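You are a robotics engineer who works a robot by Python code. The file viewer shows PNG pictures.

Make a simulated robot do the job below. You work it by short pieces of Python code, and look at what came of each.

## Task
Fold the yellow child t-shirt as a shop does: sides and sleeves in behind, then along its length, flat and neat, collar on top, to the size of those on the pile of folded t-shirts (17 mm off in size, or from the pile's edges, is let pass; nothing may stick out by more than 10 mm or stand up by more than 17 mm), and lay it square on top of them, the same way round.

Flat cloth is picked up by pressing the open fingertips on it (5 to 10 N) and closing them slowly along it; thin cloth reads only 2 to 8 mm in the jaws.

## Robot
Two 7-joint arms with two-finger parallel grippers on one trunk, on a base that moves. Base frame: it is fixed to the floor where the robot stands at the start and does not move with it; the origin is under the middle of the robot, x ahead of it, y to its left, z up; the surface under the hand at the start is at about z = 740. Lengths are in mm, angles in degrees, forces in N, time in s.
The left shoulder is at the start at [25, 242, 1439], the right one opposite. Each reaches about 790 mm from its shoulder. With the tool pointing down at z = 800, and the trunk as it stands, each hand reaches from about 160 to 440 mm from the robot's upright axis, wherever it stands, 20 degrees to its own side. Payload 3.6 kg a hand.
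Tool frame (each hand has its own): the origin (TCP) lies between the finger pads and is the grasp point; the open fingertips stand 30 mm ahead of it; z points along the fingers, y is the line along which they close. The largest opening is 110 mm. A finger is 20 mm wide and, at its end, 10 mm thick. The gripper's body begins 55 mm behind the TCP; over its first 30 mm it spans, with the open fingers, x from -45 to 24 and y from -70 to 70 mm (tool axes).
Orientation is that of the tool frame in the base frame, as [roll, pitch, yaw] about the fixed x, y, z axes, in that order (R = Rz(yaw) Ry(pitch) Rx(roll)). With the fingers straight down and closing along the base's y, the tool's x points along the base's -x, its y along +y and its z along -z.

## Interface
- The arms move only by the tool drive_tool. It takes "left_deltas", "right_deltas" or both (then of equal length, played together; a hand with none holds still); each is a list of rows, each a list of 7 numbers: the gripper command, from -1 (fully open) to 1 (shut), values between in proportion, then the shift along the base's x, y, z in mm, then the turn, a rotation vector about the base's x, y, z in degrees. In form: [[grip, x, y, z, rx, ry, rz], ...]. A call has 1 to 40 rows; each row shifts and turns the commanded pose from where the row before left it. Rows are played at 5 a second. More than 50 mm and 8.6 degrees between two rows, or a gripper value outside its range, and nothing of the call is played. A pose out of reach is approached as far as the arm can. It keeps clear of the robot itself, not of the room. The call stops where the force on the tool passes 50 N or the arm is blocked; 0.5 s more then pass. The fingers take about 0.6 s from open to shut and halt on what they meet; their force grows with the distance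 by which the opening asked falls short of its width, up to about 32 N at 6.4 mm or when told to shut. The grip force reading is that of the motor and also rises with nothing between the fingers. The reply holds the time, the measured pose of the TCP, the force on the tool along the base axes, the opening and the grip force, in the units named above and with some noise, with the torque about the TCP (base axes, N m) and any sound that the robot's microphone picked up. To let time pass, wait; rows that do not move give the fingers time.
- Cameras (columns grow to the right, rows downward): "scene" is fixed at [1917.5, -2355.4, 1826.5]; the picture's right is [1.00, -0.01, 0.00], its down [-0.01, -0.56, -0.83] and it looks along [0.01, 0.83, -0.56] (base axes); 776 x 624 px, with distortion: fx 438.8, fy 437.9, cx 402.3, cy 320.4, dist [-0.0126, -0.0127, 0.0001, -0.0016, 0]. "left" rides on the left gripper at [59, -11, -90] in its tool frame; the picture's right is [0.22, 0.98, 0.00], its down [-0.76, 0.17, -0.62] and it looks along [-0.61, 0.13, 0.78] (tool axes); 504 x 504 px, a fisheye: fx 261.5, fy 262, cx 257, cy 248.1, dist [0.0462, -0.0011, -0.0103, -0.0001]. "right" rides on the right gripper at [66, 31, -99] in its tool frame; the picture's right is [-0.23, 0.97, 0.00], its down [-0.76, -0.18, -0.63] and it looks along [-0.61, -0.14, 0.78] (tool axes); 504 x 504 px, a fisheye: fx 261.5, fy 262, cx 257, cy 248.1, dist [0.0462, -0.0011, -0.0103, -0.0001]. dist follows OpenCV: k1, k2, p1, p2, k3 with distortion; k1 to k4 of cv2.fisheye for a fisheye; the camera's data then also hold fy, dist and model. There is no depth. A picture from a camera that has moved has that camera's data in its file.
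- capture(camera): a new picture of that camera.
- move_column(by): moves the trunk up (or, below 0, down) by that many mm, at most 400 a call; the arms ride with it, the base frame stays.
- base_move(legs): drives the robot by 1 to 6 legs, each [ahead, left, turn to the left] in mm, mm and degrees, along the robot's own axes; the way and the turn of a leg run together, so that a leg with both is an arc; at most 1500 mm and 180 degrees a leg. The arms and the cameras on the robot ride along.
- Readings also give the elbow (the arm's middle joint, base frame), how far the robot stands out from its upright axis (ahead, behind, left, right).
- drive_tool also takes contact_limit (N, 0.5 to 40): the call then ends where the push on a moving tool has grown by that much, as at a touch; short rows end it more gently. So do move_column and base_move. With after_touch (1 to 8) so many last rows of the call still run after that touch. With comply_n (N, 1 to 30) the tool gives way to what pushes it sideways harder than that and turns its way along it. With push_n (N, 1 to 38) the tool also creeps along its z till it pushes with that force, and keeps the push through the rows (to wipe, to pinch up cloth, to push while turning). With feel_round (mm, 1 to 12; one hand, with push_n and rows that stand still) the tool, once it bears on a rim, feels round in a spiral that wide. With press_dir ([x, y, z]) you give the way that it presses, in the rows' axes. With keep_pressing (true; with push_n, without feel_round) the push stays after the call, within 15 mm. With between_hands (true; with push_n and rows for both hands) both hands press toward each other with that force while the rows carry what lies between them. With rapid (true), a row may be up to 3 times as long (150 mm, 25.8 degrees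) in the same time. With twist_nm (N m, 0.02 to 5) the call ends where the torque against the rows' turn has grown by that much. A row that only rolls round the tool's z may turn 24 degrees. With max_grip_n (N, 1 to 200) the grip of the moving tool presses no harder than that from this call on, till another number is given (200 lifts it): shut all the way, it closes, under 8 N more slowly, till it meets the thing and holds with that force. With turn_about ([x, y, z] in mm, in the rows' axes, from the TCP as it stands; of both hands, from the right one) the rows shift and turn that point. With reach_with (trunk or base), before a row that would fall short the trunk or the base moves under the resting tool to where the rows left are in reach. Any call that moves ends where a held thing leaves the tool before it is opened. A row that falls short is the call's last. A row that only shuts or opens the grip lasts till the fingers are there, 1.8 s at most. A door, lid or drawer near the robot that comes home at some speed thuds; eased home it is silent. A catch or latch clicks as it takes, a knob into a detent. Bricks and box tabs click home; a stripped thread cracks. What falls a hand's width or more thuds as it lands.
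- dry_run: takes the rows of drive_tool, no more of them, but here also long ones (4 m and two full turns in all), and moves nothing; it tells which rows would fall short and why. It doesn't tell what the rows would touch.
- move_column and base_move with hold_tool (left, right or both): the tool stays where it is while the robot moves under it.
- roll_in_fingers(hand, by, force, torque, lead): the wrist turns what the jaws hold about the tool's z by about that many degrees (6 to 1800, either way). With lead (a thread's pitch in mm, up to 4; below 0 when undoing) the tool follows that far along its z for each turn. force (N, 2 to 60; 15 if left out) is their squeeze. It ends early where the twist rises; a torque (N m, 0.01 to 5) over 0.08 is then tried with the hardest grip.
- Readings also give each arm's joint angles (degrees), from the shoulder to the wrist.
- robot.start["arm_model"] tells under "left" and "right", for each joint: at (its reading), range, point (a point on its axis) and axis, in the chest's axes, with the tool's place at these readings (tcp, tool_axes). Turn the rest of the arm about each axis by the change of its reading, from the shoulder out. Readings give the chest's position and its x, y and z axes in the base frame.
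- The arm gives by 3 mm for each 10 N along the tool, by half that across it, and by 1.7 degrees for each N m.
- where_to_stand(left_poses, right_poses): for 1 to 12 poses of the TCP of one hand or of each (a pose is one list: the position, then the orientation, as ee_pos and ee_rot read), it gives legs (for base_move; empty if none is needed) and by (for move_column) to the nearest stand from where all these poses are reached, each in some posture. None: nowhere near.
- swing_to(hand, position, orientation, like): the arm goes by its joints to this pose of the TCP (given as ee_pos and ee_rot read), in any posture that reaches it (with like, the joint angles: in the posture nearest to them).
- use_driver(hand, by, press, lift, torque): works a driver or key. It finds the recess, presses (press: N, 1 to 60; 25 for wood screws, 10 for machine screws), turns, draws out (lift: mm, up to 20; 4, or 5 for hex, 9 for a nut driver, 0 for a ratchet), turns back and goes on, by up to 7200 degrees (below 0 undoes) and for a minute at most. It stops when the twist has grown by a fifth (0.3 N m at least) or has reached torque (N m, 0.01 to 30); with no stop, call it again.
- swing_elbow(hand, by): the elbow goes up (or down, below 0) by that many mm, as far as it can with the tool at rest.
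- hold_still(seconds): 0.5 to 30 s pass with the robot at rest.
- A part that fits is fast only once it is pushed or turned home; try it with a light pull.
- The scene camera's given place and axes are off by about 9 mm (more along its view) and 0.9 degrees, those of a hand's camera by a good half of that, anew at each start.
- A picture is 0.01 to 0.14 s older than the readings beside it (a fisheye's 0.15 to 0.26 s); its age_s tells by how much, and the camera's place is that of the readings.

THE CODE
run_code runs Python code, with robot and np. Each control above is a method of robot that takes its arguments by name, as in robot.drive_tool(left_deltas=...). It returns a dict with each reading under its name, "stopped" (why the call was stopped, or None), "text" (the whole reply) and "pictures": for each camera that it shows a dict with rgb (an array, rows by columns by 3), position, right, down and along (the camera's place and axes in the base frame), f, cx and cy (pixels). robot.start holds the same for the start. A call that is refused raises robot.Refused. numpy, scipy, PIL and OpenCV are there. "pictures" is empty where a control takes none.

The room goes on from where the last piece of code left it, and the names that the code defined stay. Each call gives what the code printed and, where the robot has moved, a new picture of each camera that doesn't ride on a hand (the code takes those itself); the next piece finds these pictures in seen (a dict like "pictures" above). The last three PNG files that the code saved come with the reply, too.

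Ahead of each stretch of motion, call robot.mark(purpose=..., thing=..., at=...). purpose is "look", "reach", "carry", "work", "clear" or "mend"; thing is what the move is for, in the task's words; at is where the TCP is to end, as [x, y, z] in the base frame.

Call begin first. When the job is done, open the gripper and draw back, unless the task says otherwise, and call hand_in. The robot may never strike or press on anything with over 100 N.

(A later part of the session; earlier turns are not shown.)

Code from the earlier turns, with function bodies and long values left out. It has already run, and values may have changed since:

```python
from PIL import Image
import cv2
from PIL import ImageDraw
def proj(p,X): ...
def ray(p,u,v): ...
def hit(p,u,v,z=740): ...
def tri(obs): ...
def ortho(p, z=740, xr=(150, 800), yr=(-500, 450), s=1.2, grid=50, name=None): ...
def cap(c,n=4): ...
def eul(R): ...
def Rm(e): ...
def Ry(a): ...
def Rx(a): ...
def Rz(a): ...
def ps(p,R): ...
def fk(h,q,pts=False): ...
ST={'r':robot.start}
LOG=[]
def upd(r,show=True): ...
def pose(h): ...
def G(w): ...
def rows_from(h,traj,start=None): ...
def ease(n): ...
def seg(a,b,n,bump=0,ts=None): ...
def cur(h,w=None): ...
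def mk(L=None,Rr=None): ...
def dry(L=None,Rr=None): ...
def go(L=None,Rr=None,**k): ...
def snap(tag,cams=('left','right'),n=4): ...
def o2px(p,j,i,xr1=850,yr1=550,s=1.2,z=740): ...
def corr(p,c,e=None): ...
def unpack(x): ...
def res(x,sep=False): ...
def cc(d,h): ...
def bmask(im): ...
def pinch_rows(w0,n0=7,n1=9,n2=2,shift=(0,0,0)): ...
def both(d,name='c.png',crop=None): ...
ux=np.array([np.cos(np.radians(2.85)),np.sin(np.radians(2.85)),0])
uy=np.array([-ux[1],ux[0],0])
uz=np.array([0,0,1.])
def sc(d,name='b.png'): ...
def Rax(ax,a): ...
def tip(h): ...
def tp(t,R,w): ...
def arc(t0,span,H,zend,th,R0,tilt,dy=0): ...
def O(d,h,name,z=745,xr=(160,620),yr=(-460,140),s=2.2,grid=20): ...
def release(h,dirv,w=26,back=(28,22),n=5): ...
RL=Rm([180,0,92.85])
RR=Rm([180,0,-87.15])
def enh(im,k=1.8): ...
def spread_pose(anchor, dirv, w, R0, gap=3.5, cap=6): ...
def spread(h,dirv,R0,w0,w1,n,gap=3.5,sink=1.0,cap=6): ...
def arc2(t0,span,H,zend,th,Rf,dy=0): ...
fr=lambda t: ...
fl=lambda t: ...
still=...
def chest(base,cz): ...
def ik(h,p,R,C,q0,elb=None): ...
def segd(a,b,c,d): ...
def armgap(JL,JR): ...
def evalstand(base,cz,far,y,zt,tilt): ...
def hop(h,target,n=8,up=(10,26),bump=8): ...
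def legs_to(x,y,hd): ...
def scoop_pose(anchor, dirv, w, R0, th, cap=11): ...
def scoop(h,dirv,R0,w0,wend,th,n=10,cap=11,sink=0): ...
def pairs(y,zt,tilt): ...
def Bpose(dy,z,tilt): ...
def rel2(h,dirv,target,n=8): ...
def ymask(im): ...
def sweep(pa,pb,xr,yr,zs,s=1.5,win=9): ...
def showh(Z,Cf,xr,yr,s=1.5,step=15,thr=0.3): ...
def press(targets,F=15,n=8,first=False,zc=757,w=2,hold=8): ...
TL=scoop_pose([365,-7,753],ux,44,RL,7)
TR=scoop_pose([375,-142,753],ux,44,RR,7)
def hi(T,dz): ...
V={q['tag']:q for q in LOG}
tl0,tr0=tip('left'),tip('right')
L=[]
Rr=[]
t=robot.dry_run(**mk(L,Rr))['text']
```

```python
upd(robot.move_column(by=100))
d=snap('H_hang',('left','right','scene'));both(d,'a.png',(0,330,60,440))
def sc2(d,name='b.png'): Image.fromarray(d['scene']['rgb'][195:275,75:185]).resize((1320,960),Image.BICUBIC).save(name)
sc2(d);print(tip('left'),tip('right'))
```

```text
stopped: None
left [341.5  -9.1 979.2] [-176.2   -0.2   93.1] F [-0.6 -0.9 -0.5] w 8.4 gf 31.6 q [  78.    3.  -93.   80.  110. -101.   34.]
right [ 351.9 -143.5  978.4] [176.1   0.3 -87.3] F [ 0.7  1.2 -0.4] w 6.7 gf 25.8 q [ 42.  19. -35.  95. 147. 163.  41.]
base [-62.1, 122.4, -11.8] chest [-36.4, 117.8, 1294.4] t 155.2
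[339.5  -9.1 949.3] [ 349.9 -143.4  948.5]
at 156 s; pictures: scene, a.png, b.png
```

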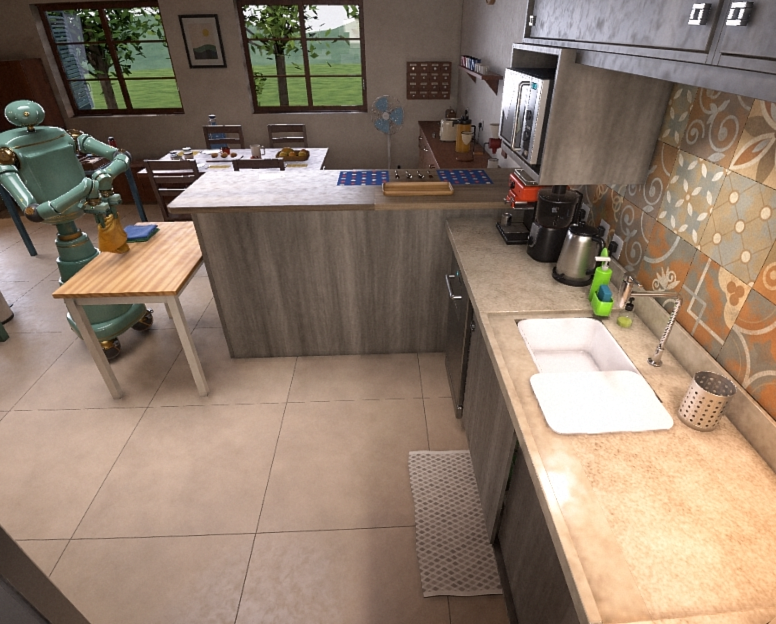

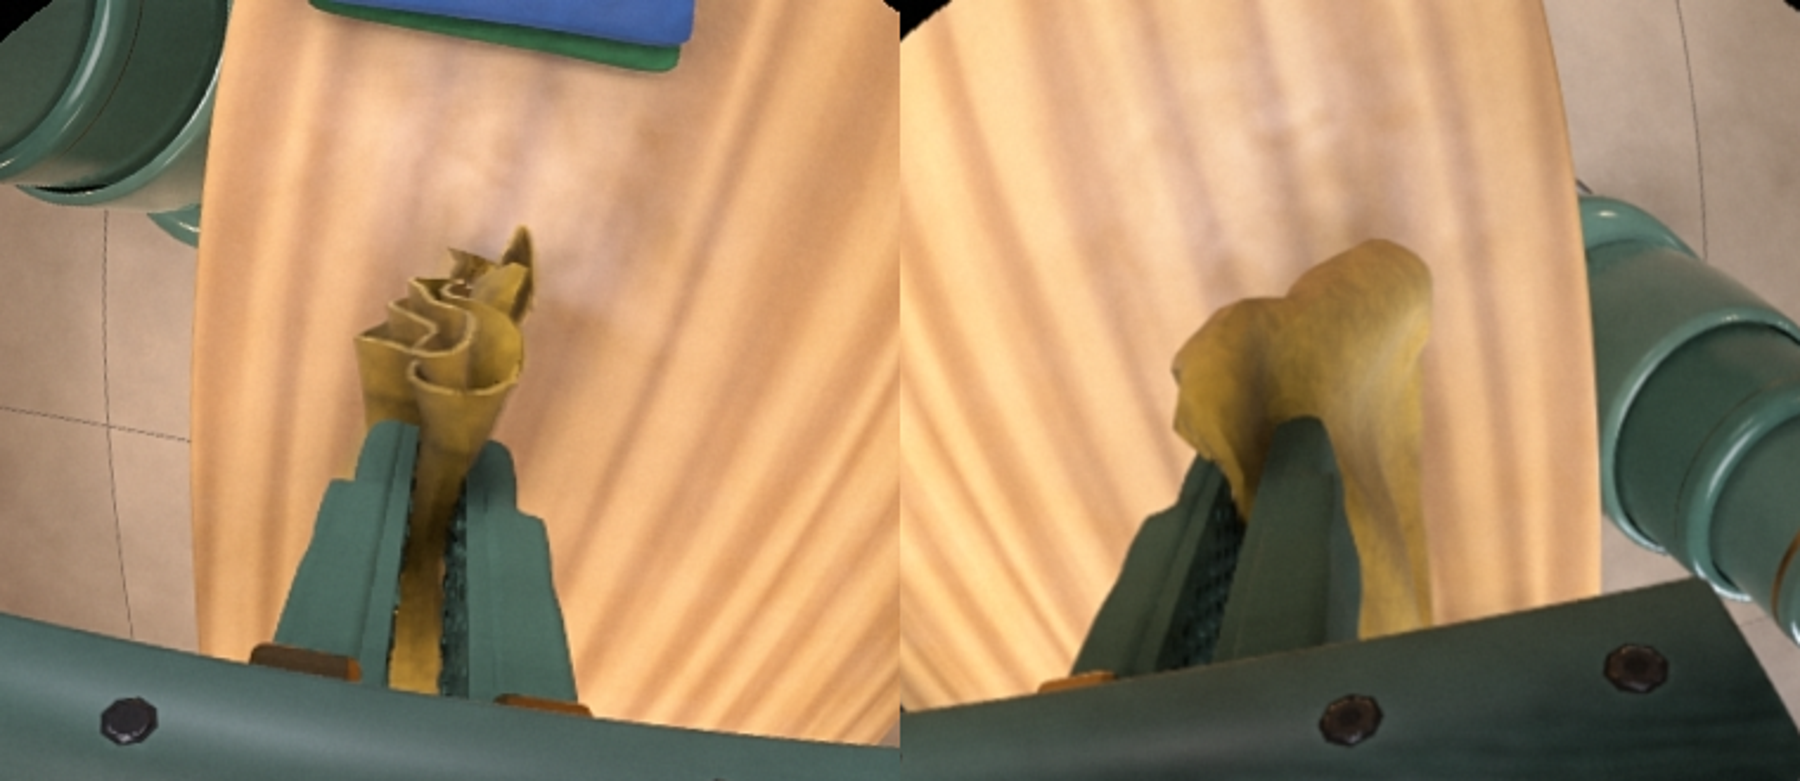

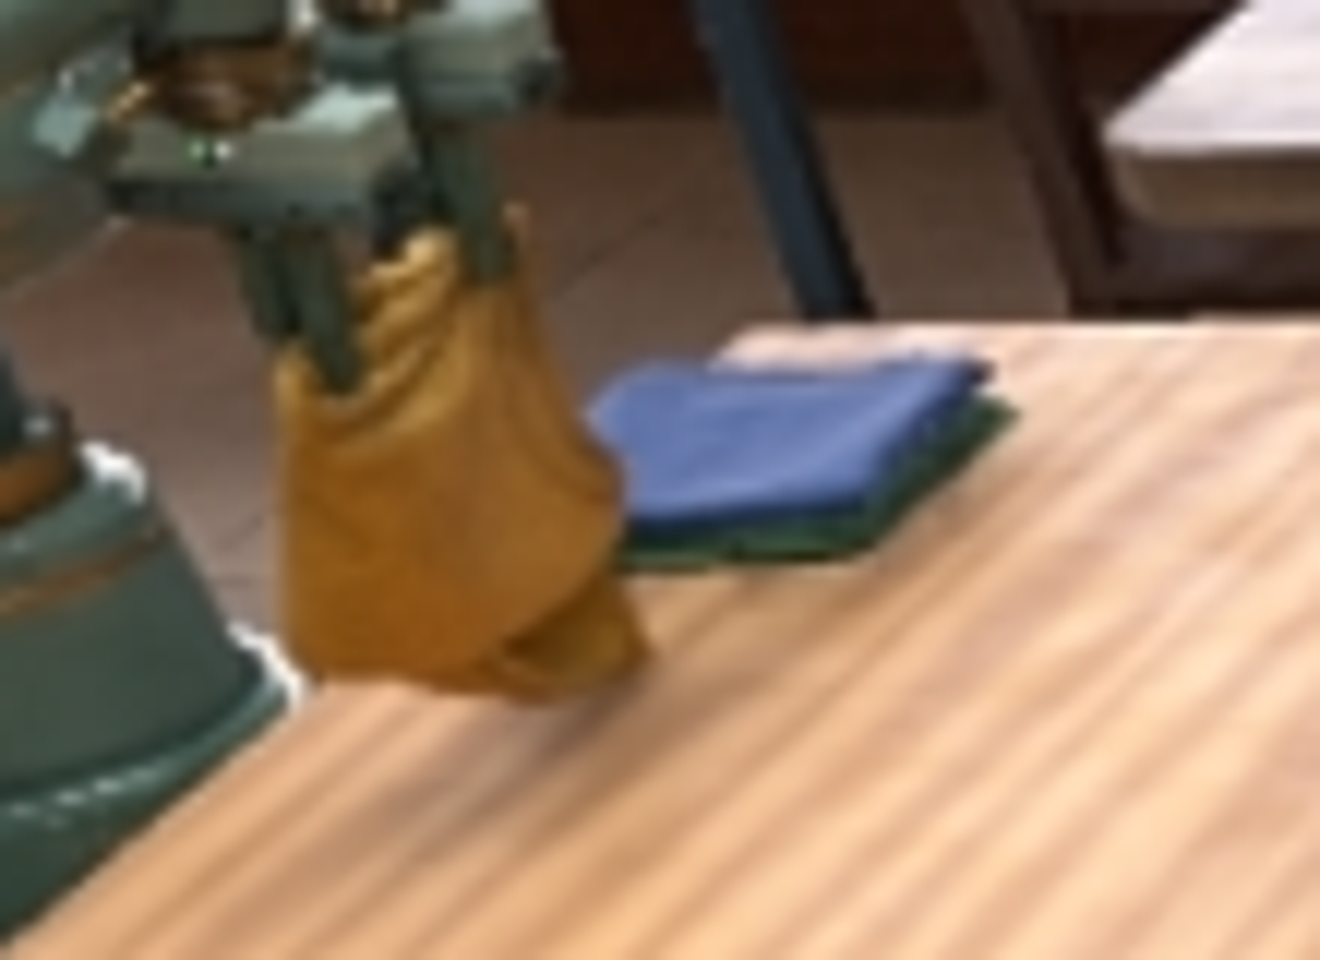

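```python
Sx=cap('scene',10);k=16;x0,y0=88,205
im=Image.fromarray(Sx['rgb'][y0:y0+60,x0:x0+60]).resize((60*k,60*k),Image.BICUBIC)
f=np.array(im).astype(float);f=np.clip((f-cv2.GaussianBlur(f,(0,0),40))*1.6+cv2.GaussianBlur(f,(0,0),40)*1.2,0,255).astype(np.uint8)
im2=Image.fromarray(f);D_=ImageDraw.Draw(im2)
a,b=tip('left'),tip('right')
off=np.mean([np.array([115.8,218.3])-proj(Sx,a),np.array([103.75,227.5])-proj(Sx,b)],0);print(off)
pts=[a+uy*33+uz*30,b-uy*36+uz*30,b-uy*36-uz*137,a+uy*33-uz*137]
q=[tuple((proj(Sx,p)+off-[x0,y0])*k) for p in pts];D_.line(q+[q[0]],fill=(0,255,255),width=2)
for dz in (180,220): D_.line([tuple((proj(Sx,p-uz*dz)+off-[x0,y0])*k) for p in (a+uy*33,b-uy*36)],fill=(255,0,255),width=1)
Image.fromarray(np.hstack([np.array(im),np.array(im2)])).save('a.png')
d=LOG[-1];both(d,'b.png',(80,260,180,330))
```

```text
[2.3 0.9]
at 156 s; pictures: a.png, b.png
```

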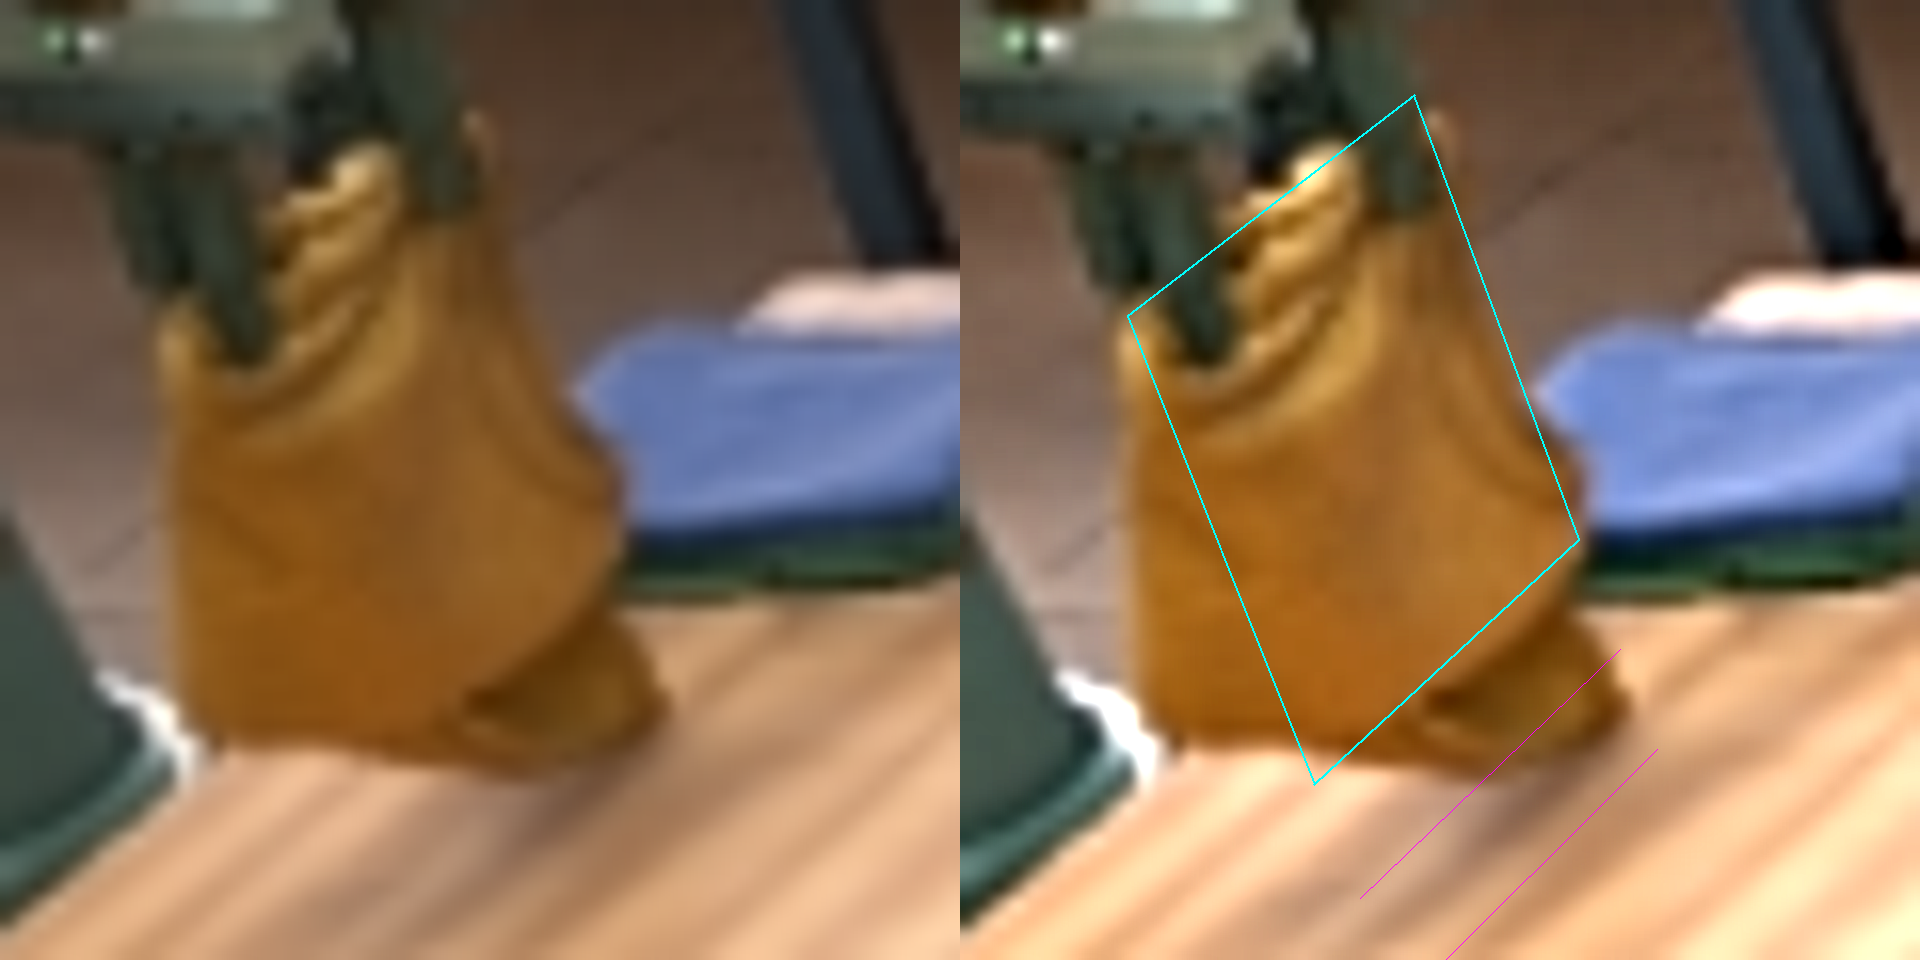

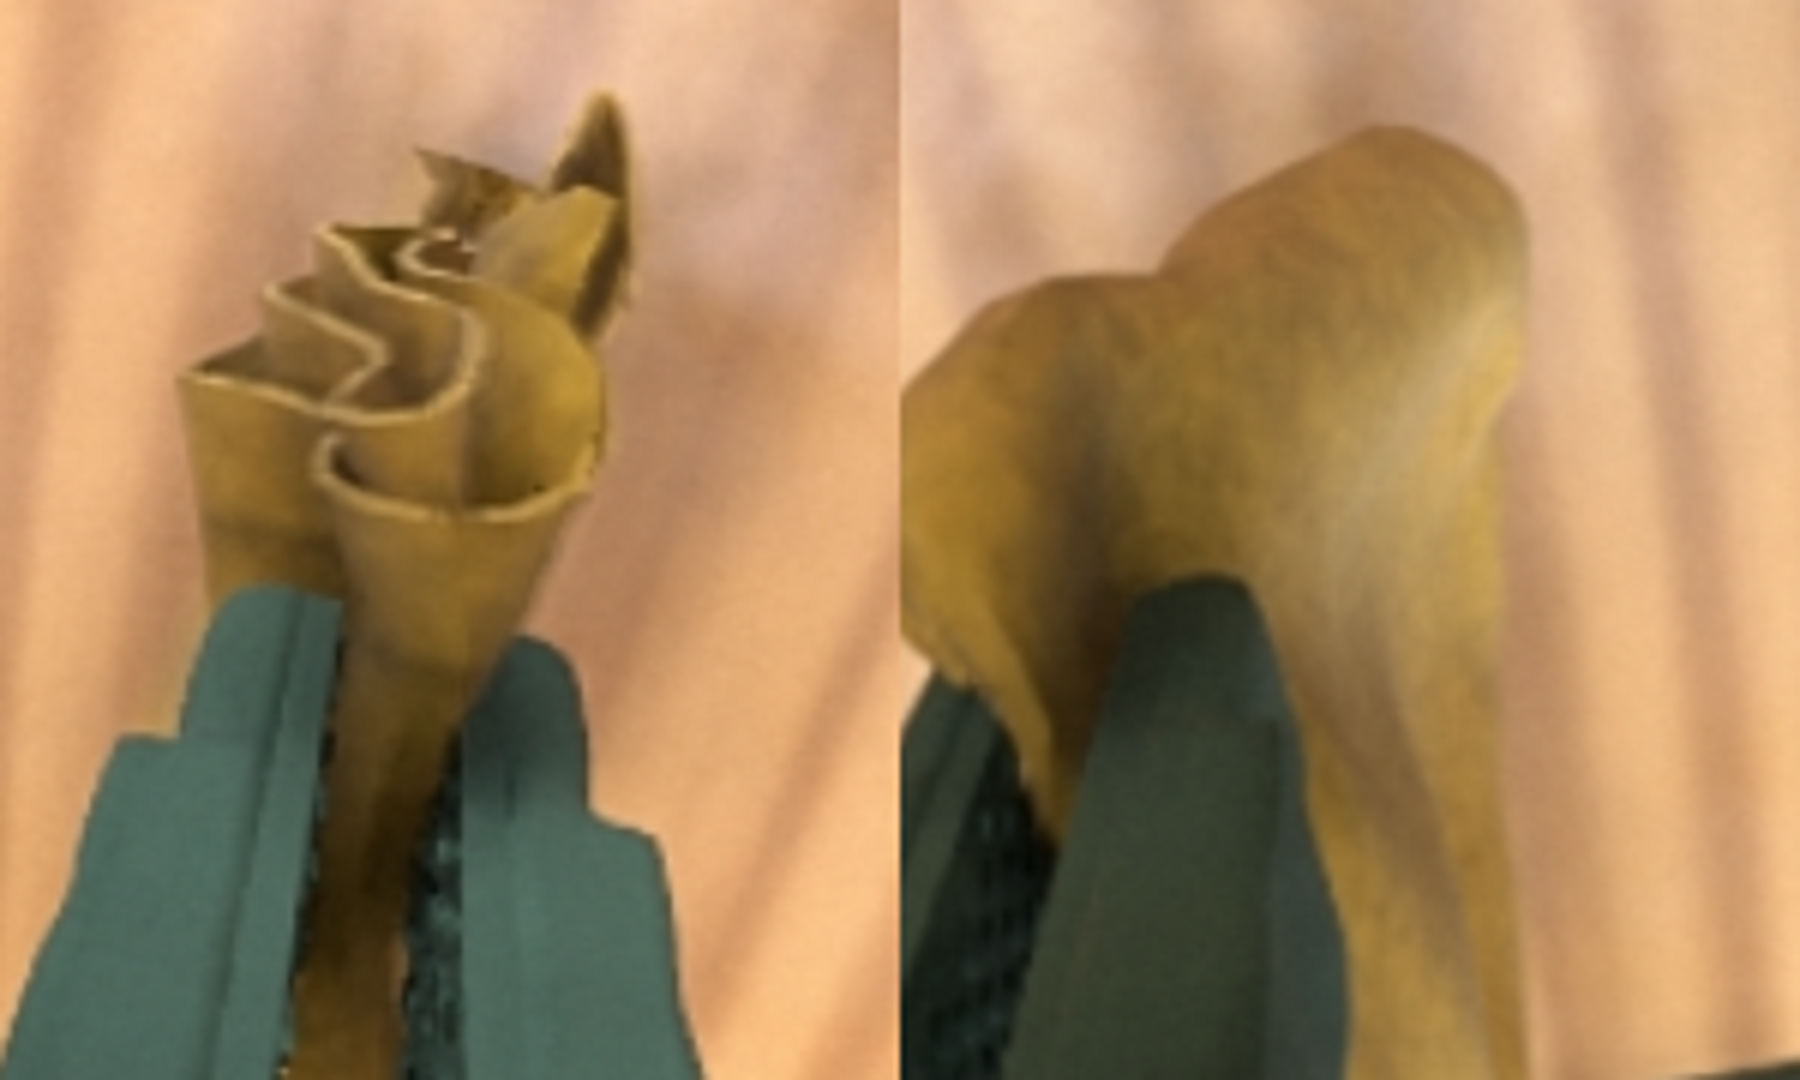

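```python
from scipy.interpolate import PchipInterpolator
a0,b0=tip('left'),tip('right');c0=(a0+b0)/2;half=(a0-b0)/2;half[2]=0
def path(keys,n):
    K=np.array(keys,float);s=np.r_[0,np.cumsum(np.linalg.norm(np.diff(K[:,:3],axis=0),axis=1))];s/=s[-1]
    return PchipInterpolator(s,K,axis=0)(ease(n))
keys=[[*c0,4],[280,-79,950,4],[232,-82,940,4],[232,-82,920,5],[258,-80,890,8],[295,-78,858,12],[335,-76,822,16],[370,-75,785,19],[390,-74,759,20]]
Pth=path(keys,24)
L=[tp(q[:3]+half,Rax(uy,q[3])@RL,0) for q in Pth];Rr=[tp(q[:3]-half,Rax(uy,q[3])@RR,0) for q in Pth]
t=robot.dry_run(**mk(L,Rr))['text'];print(t)
if t.startswith('every'):
    robot.mark(purpose='mend',thing='yellow t-shirt: lay it back to refold the near sleeve',at=[float(v) for v in L[-1][0]])
    go(L,Rr);print(tip('left'),tip('right'))
    d=snap('back',('left','right','scene'));both(d,'a.png',(0,330,20,480));sc(d)
```

```text
left hand would fall short: row 21, 22, 23, 24 (row 21: the arm is stretched; short by 15.0 mm and 1.0 degrees; the last pose is in reach with the trunk moved by -150.0 mm; with reach_with the robot looks for a place from which the rows are in reach)
right hand would fall short: row 22, 23, 24 (row 22: the arm is stretched; short by 8.0 mm and 0.0 degrees; the last pose is in reach with the trunk moved by -100.0 mm; with reach_with the robot looks for a place from which the rows are in reach)
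at 156 s; pictures: scene
```

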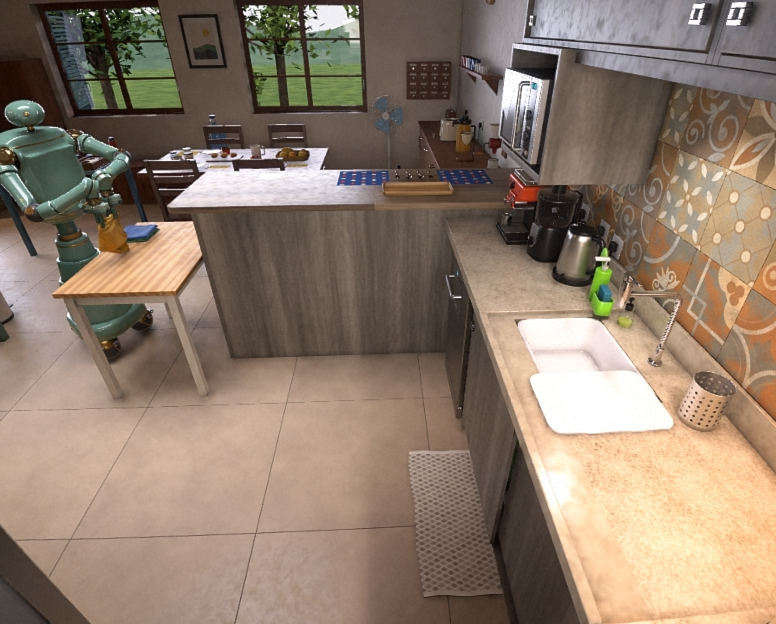

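```python
keys=[[*c0,4],[280,-79,950,4],[232,-82,940,4],[232,-82,920,5],[258,-80,890,8],[295,-78,858,10],[312,-77,843,12]]
Pth=path(keys,17)
L=[tp(q[:3]+half,Rax(uy,q[3])@RL,0) for q in Pth];Rr=[tp(q[:3]-half,Rax(uy,q[3])@RR,0) for q in Pth]
t=robot.dry_run(**mk(L,Rr))['text'];print(t)
if t.startswith('every'):
    robot.mark(purpose='mend',thing='yellow t-shirt: lay it back to refold the near sleeve',at=[395,-7,787])
    go(L,Rr);upd(robot.move_column(by=-100,hold_tool='both'));print(tip('left'),tip('right'))
    d=snap('back1',('left','right','scene'));both(d,'a.png',(0,330,20,480));sc(d)
```

```text
every row is in reach
stopped: None
left [312.6  -9.4 873.1] [-168.    -0.1   92.6] F [-0.7 -1.4 -0.2] w 8.4 gf 32.1 q [ 66.  -0. -94.  66. 105. -92.  20.]
right [ 322.8 -143.4  873.6] [167.7   0.  -87. ] F [ 0.8  1.1 -0.6] w 6.7 gf 26.0 q [ 32.  14. -32.  82. 150. 146.  46.]
base [-62.1, 122.4, -11.8] chest [-36.7, 118.1, 1294.0] t 160.0
stopped: None
left [313.4  -9.6 874.3] [-167.9   -0.2   92.6] F [-0.7 -0.9 -0.5] w 8.4 gf 32.0 q [  80.    4.  -92.   86.  115. -102.   37.]
right [ 323.  -143.8  874.1] [167.9   0.  -87. ] F [ 0.7  0.7 -0.5] w 6.7 gf 25.6 q [ 48.  28. -47. 101. 162. 164.  53.]
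base [-62.1, 122.5, -11.8] chest [-11.6, 112.8, 1195.1] t 162.2
[307.1  -9.8 845. ] [ 316.7 -144.1  844.8]
at 162 s; pictures: scene, a.png, b.png
```

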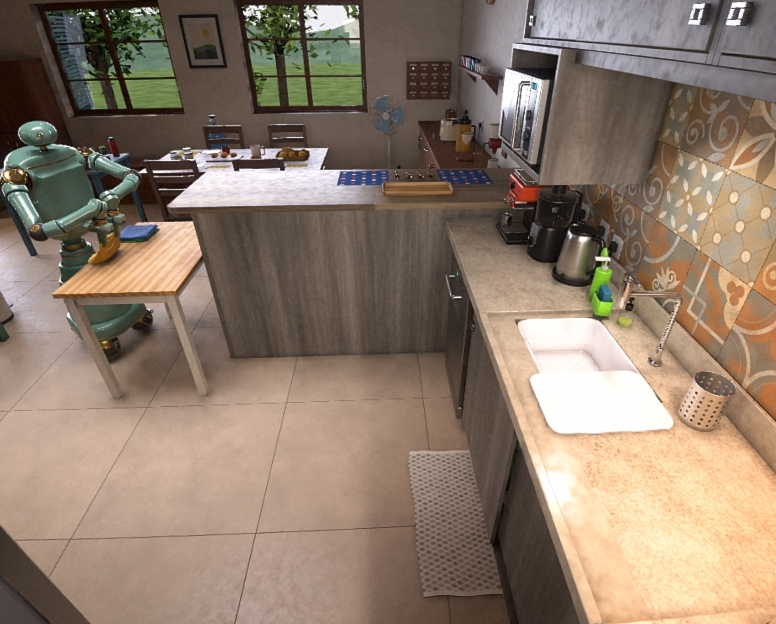

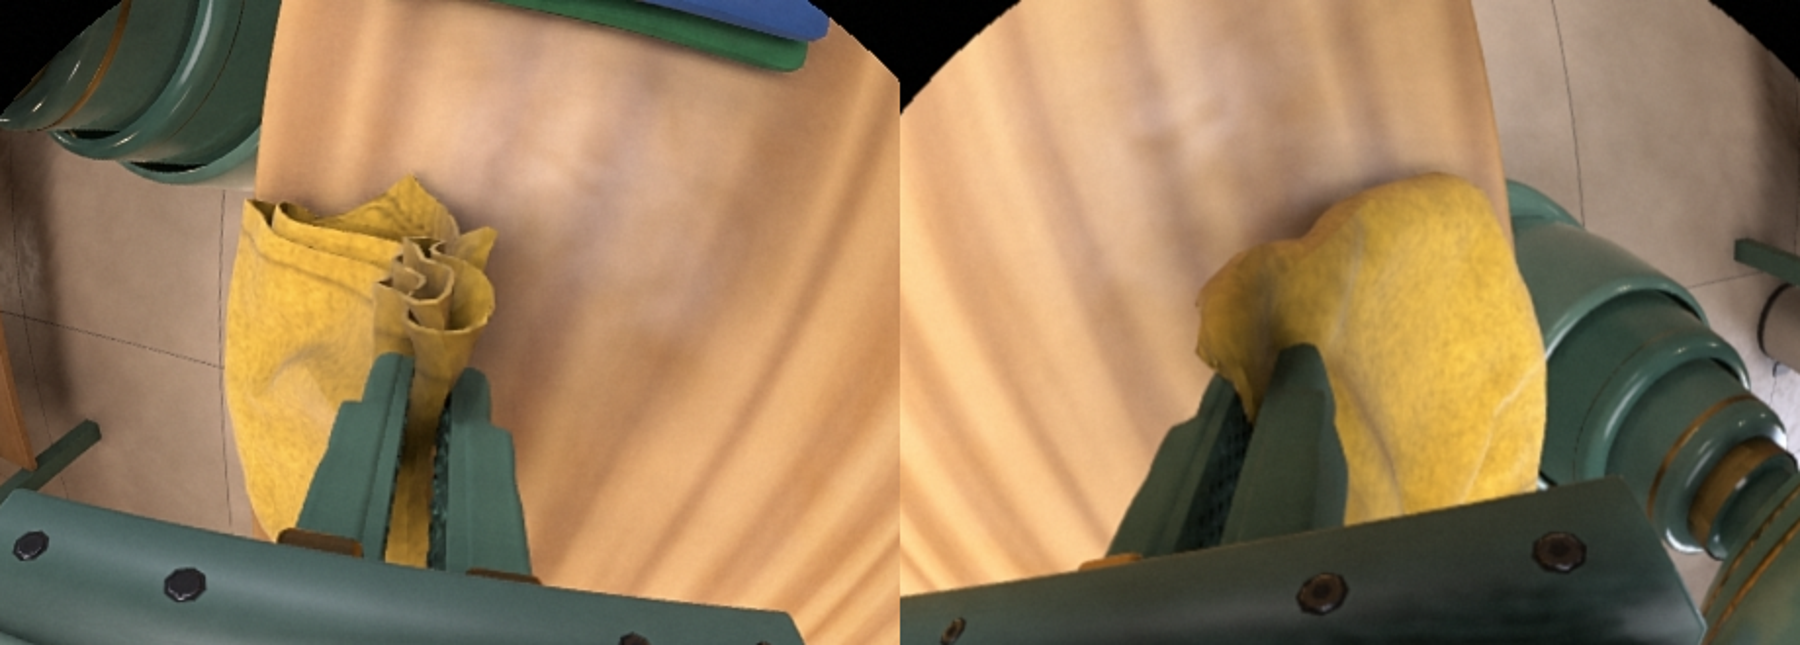

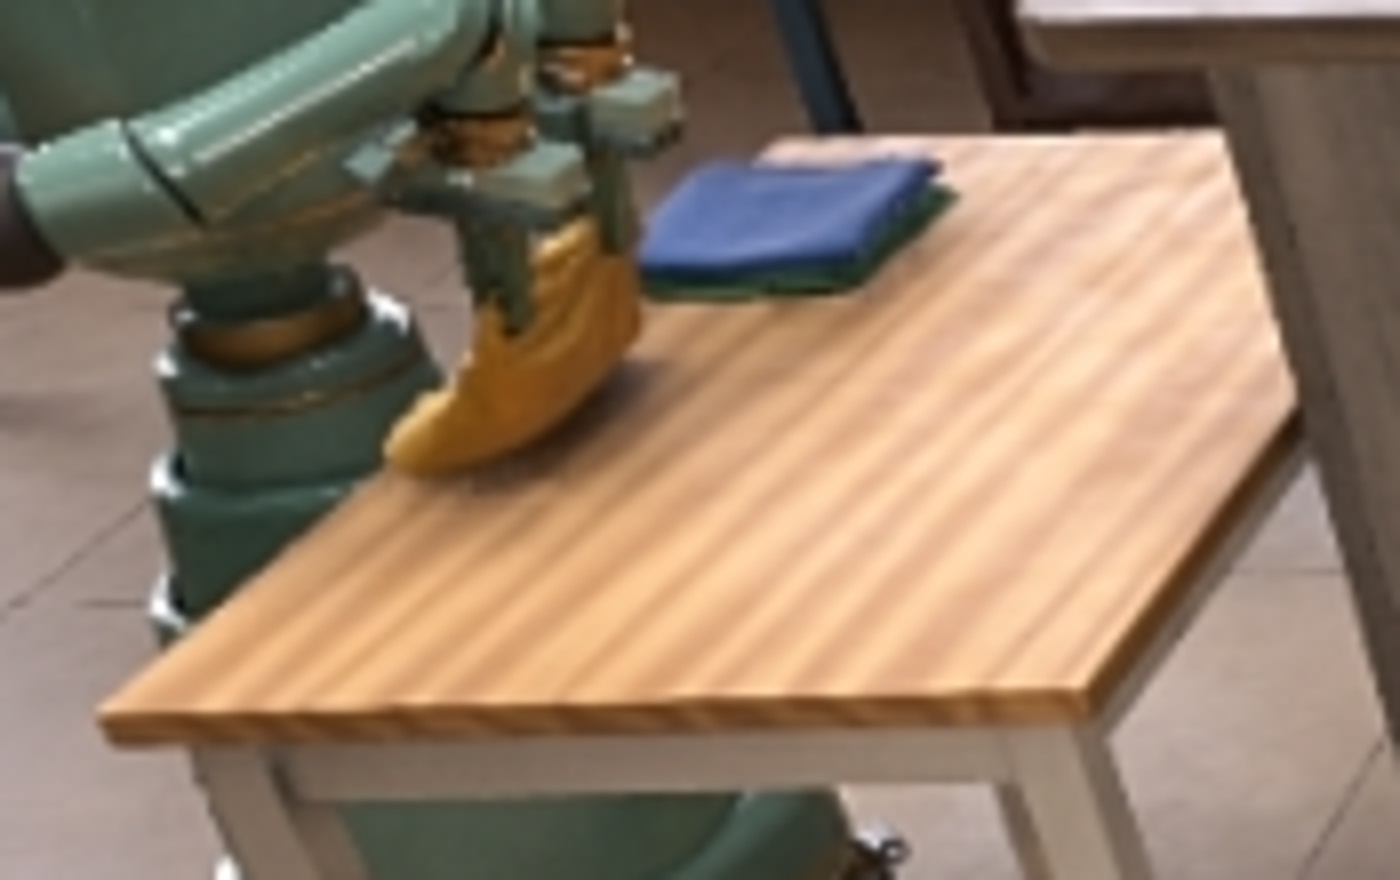

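```python
a0,b0=tip('left'),tip('right');c1=(a0+b0)/2
keys=[[*c1,12],[345,-76,815,16],[375,-75,782,19],[393,-74,759,21]]
Pth=path(keys,10)
L=[tp(q[:3]+half,Rax(uy,q[3])@RL,0) for q in Pth];Rr=[tp(q[:3]-half,Rax(uy,q[3])@RR,0) for q in Pth]
def relT(last,dirv,target,n=7,w=34):
    p,R,_=last
    T=[(p+uz*1+dirv*2,R,18),(p+uz*3+dirv*8,R,w),(p+uz*8+dirv*16,R,w),(p+uz*22+dirv*20,R,w),(p+uz*45+dirv*18,R,w)]
    return T+seg(T[-1],target,n)
L+=relT(L[-1],ux,([330,-25,875],RL,20));Rr+=relT(Rr[-1],ux,([335,-140,875],RR,20))
t=robot.dry_run(**mk(L,Rr))['text'];print(t)
if t.startswith('every'):
    go(L,Rr)
    d=snap('back2',('left','right','scene'));both(d,'a.png',(0,330,20,480));sc(d)
    Image.fromarray(np.hstack([np.array(O(d,'left',None,z=757,xr=(160,470),yr=(-220,70),s=3.1)),np.array(O(d,'right',None,z=757,xr=(160,470),yr=(-220,70),s=3.1))])).save('c.png')
```

```text
every row is in reach
stopped: None
left [329.9 -24.8 873.2] [-180.     0.4   93. ] F [-0.3 -0.4 -0.1] w 19.9 gf 0.2 q [  81.    2.  -94.   87.  105. -102.   43.]
right [ 335.4 -139.9  874.2] [-180.     0.   -87.4] F [ 1.   0.3 -0.4] w 19.9 gf 0.1 q [ 38.  22. -34. 108. 144. 164.  44.]
base [-62.1, 122.5, -11.8] chest [-11.3, 112.7, 1194.9] t 167.3
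at 167 s; pictures: scene, a.png, b.png, c.png
```

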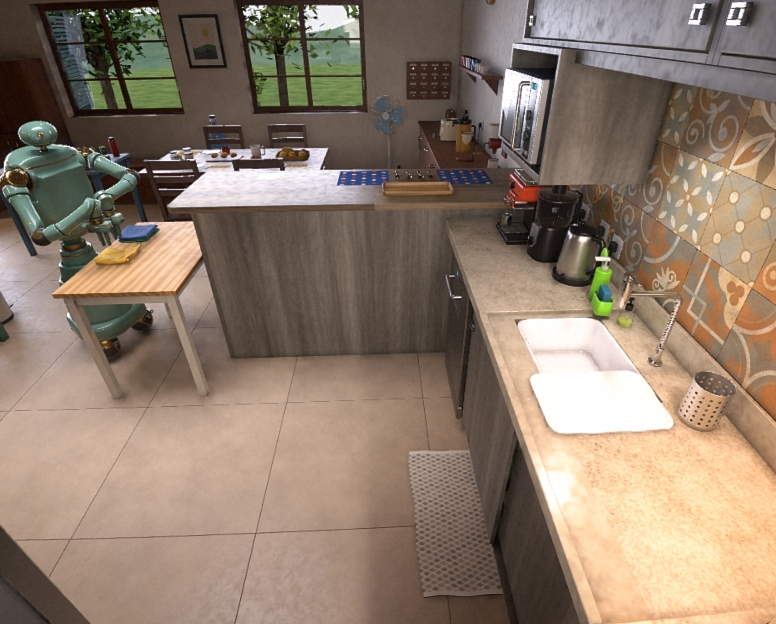

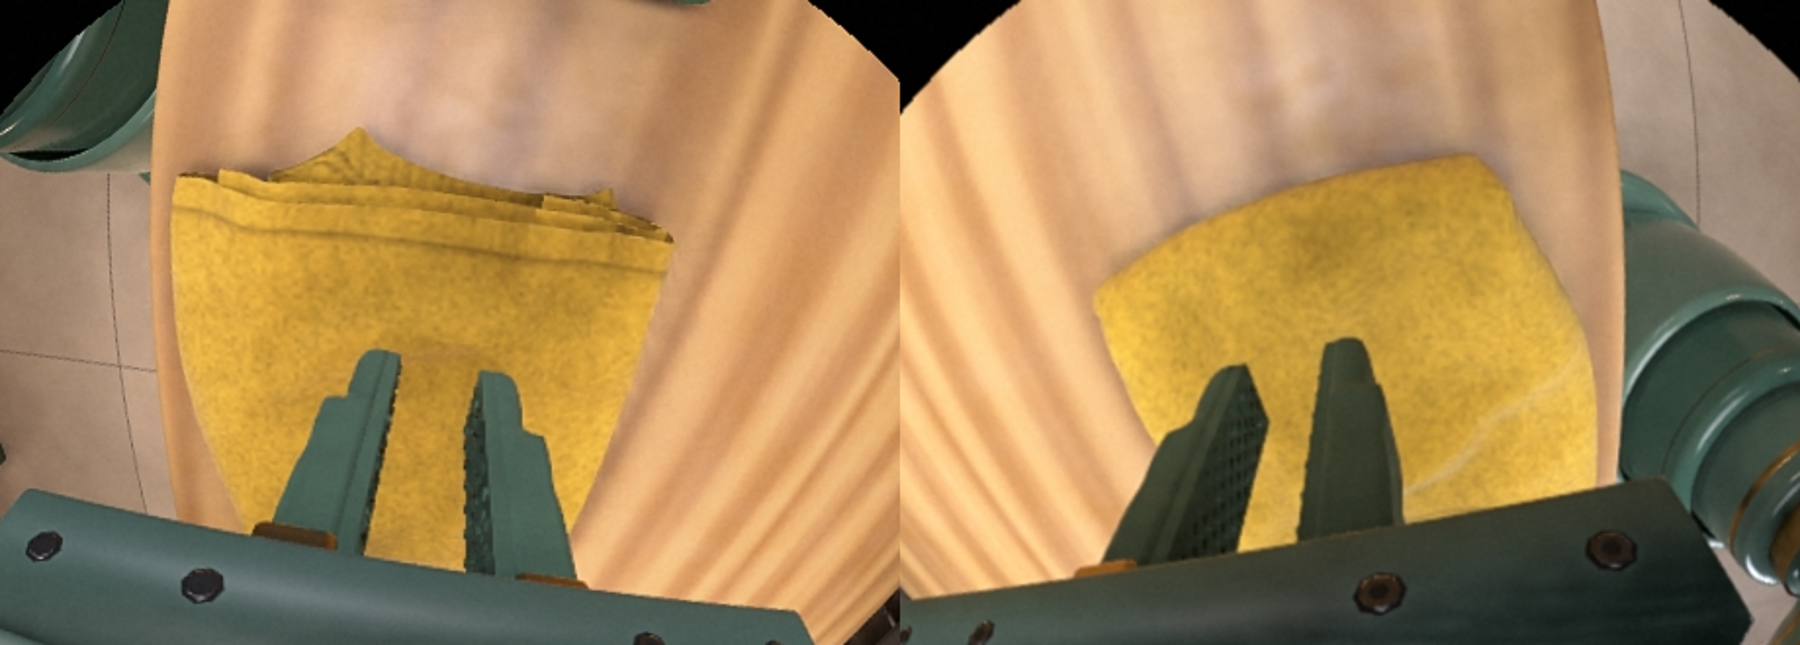

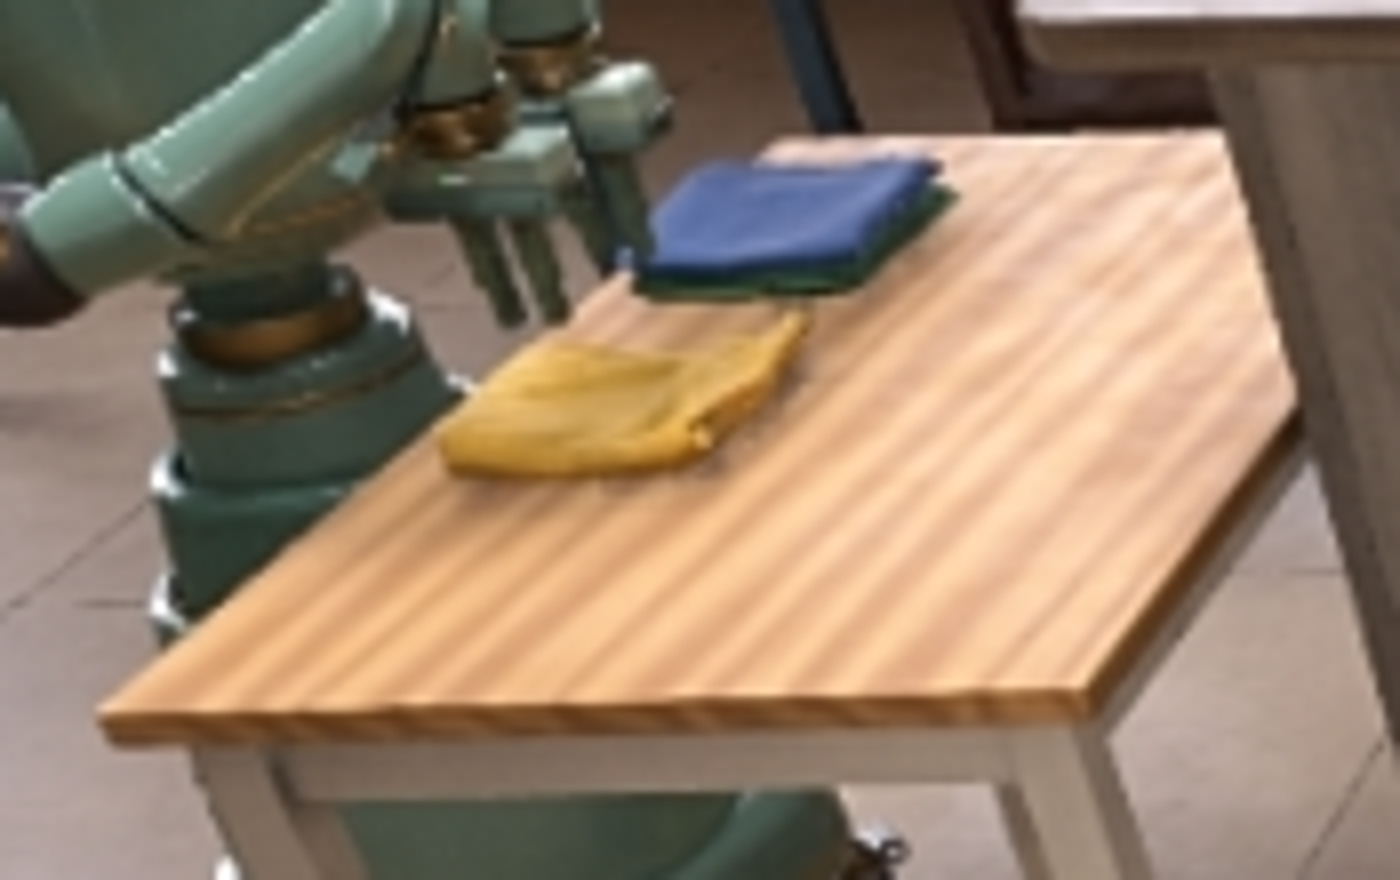

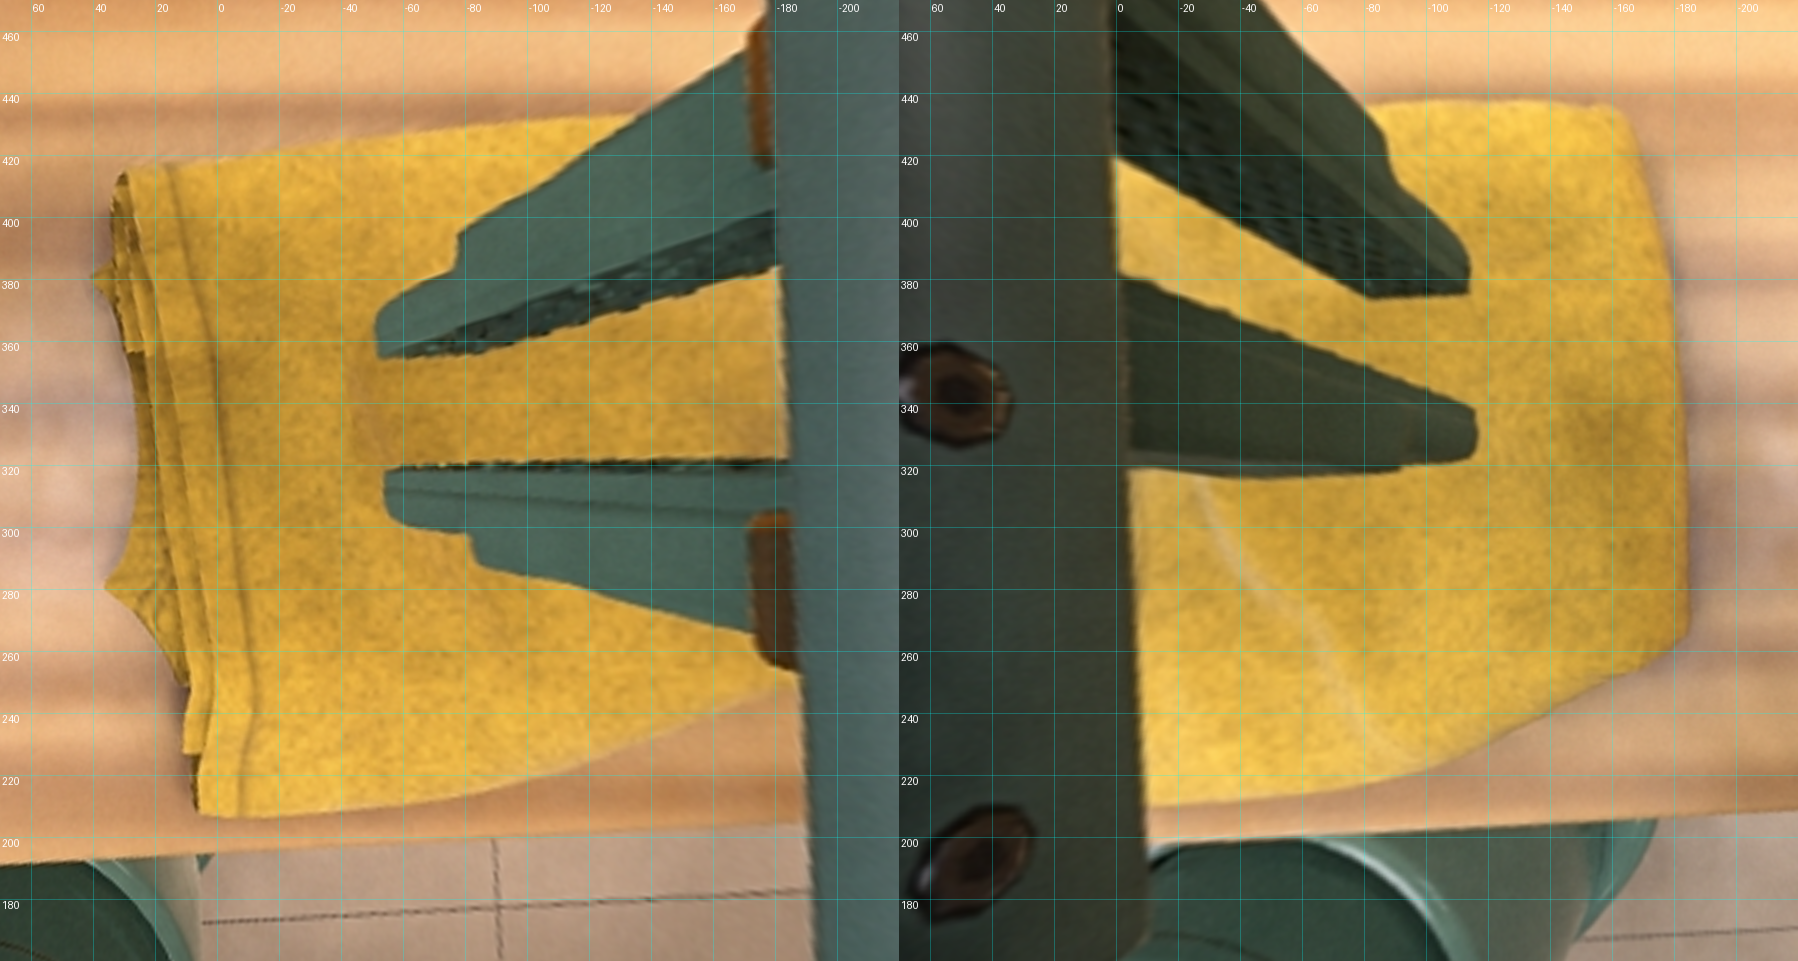

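```python
TL=spread_pose([364,0,754],ux,4,RL);TR=spread_pose([376,-122,754],ux,4,RR)
L=seg(cur('left'),hi(TL,30),6)+[hi(TL,16),hi(TL,6),TL];Rr=seg(cur('right'),hi(TR,30),6)+[hi(TR,16),hi(TR,6),TR]
t=robot.dry_run(**mk(L,Rr))['text'];print(t)
if t.startswith('every'):
    robot.mark(purpose='mend',thing='yellow t-shirt: smooth the pinched far side',at=[395,0,780])
    go(L,Rr)
    upd(robot.drive_tool(left_deltas=still(4,6),right_deltas=still(4,6),push_n=5),False);print(tip('left'),tip('right'))
    d=snap('sm5a');both(d,'a.png',(0,330,60,440))
    go(spread('left',ux,RL,4,52,10,gap=2,sink=0.6),spread('right',ux,RR,4,50,10,gap=2,sink=0.6))
    d=snap('sm5b',('left','right','scene'));both(d,'b.png',(0,330,60,440));sc(d,'c.png')
```

```text
every row is in reach
stopped: None
left [362.6  -0.2 784.5] [173.9  -0.2  92.8] F [-0.5 -0.2  0.3] w 4.2 gf 0.1 q [ 72.   3. -98.  80.  87. -93.  35.]
right [ 374.3 -121.8  784.5] [-174.4    0.   -87.1] F [0.4 0.2 0.7] w 3.4 gf 0.4 q [ 26.   4. -20.  94. 142. 131.  49.]
base [-62.1, 122.5, -11.8] chest [-11.6, 112.9, 1194.2] t 169.7
[365.9   0.1 749.8] [ 377.3 -121.8  751.8]
stopped: None
left [388.6   0.7 779.4] [177.9   0.   92.8] F [-2.3 -0.9  3.1] w 52.1 gf 0.0 q [ 71.   3. -95.  71.  91. -91.  24.]
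right [ 399.6 -120.8  782. ] [-177.7    0.   -87.1] F [0.1 0.8 4.6] w 50.1 gf 0.0 q [ 33.   1. -20.  83. 142. 131.  48.]
base [-62.1, 122.5, -11.8] chest [-12.1, 113.1, 1194.3] t 174.1
at 174 s; pictures: scene, a.png, b.png, c.png
```

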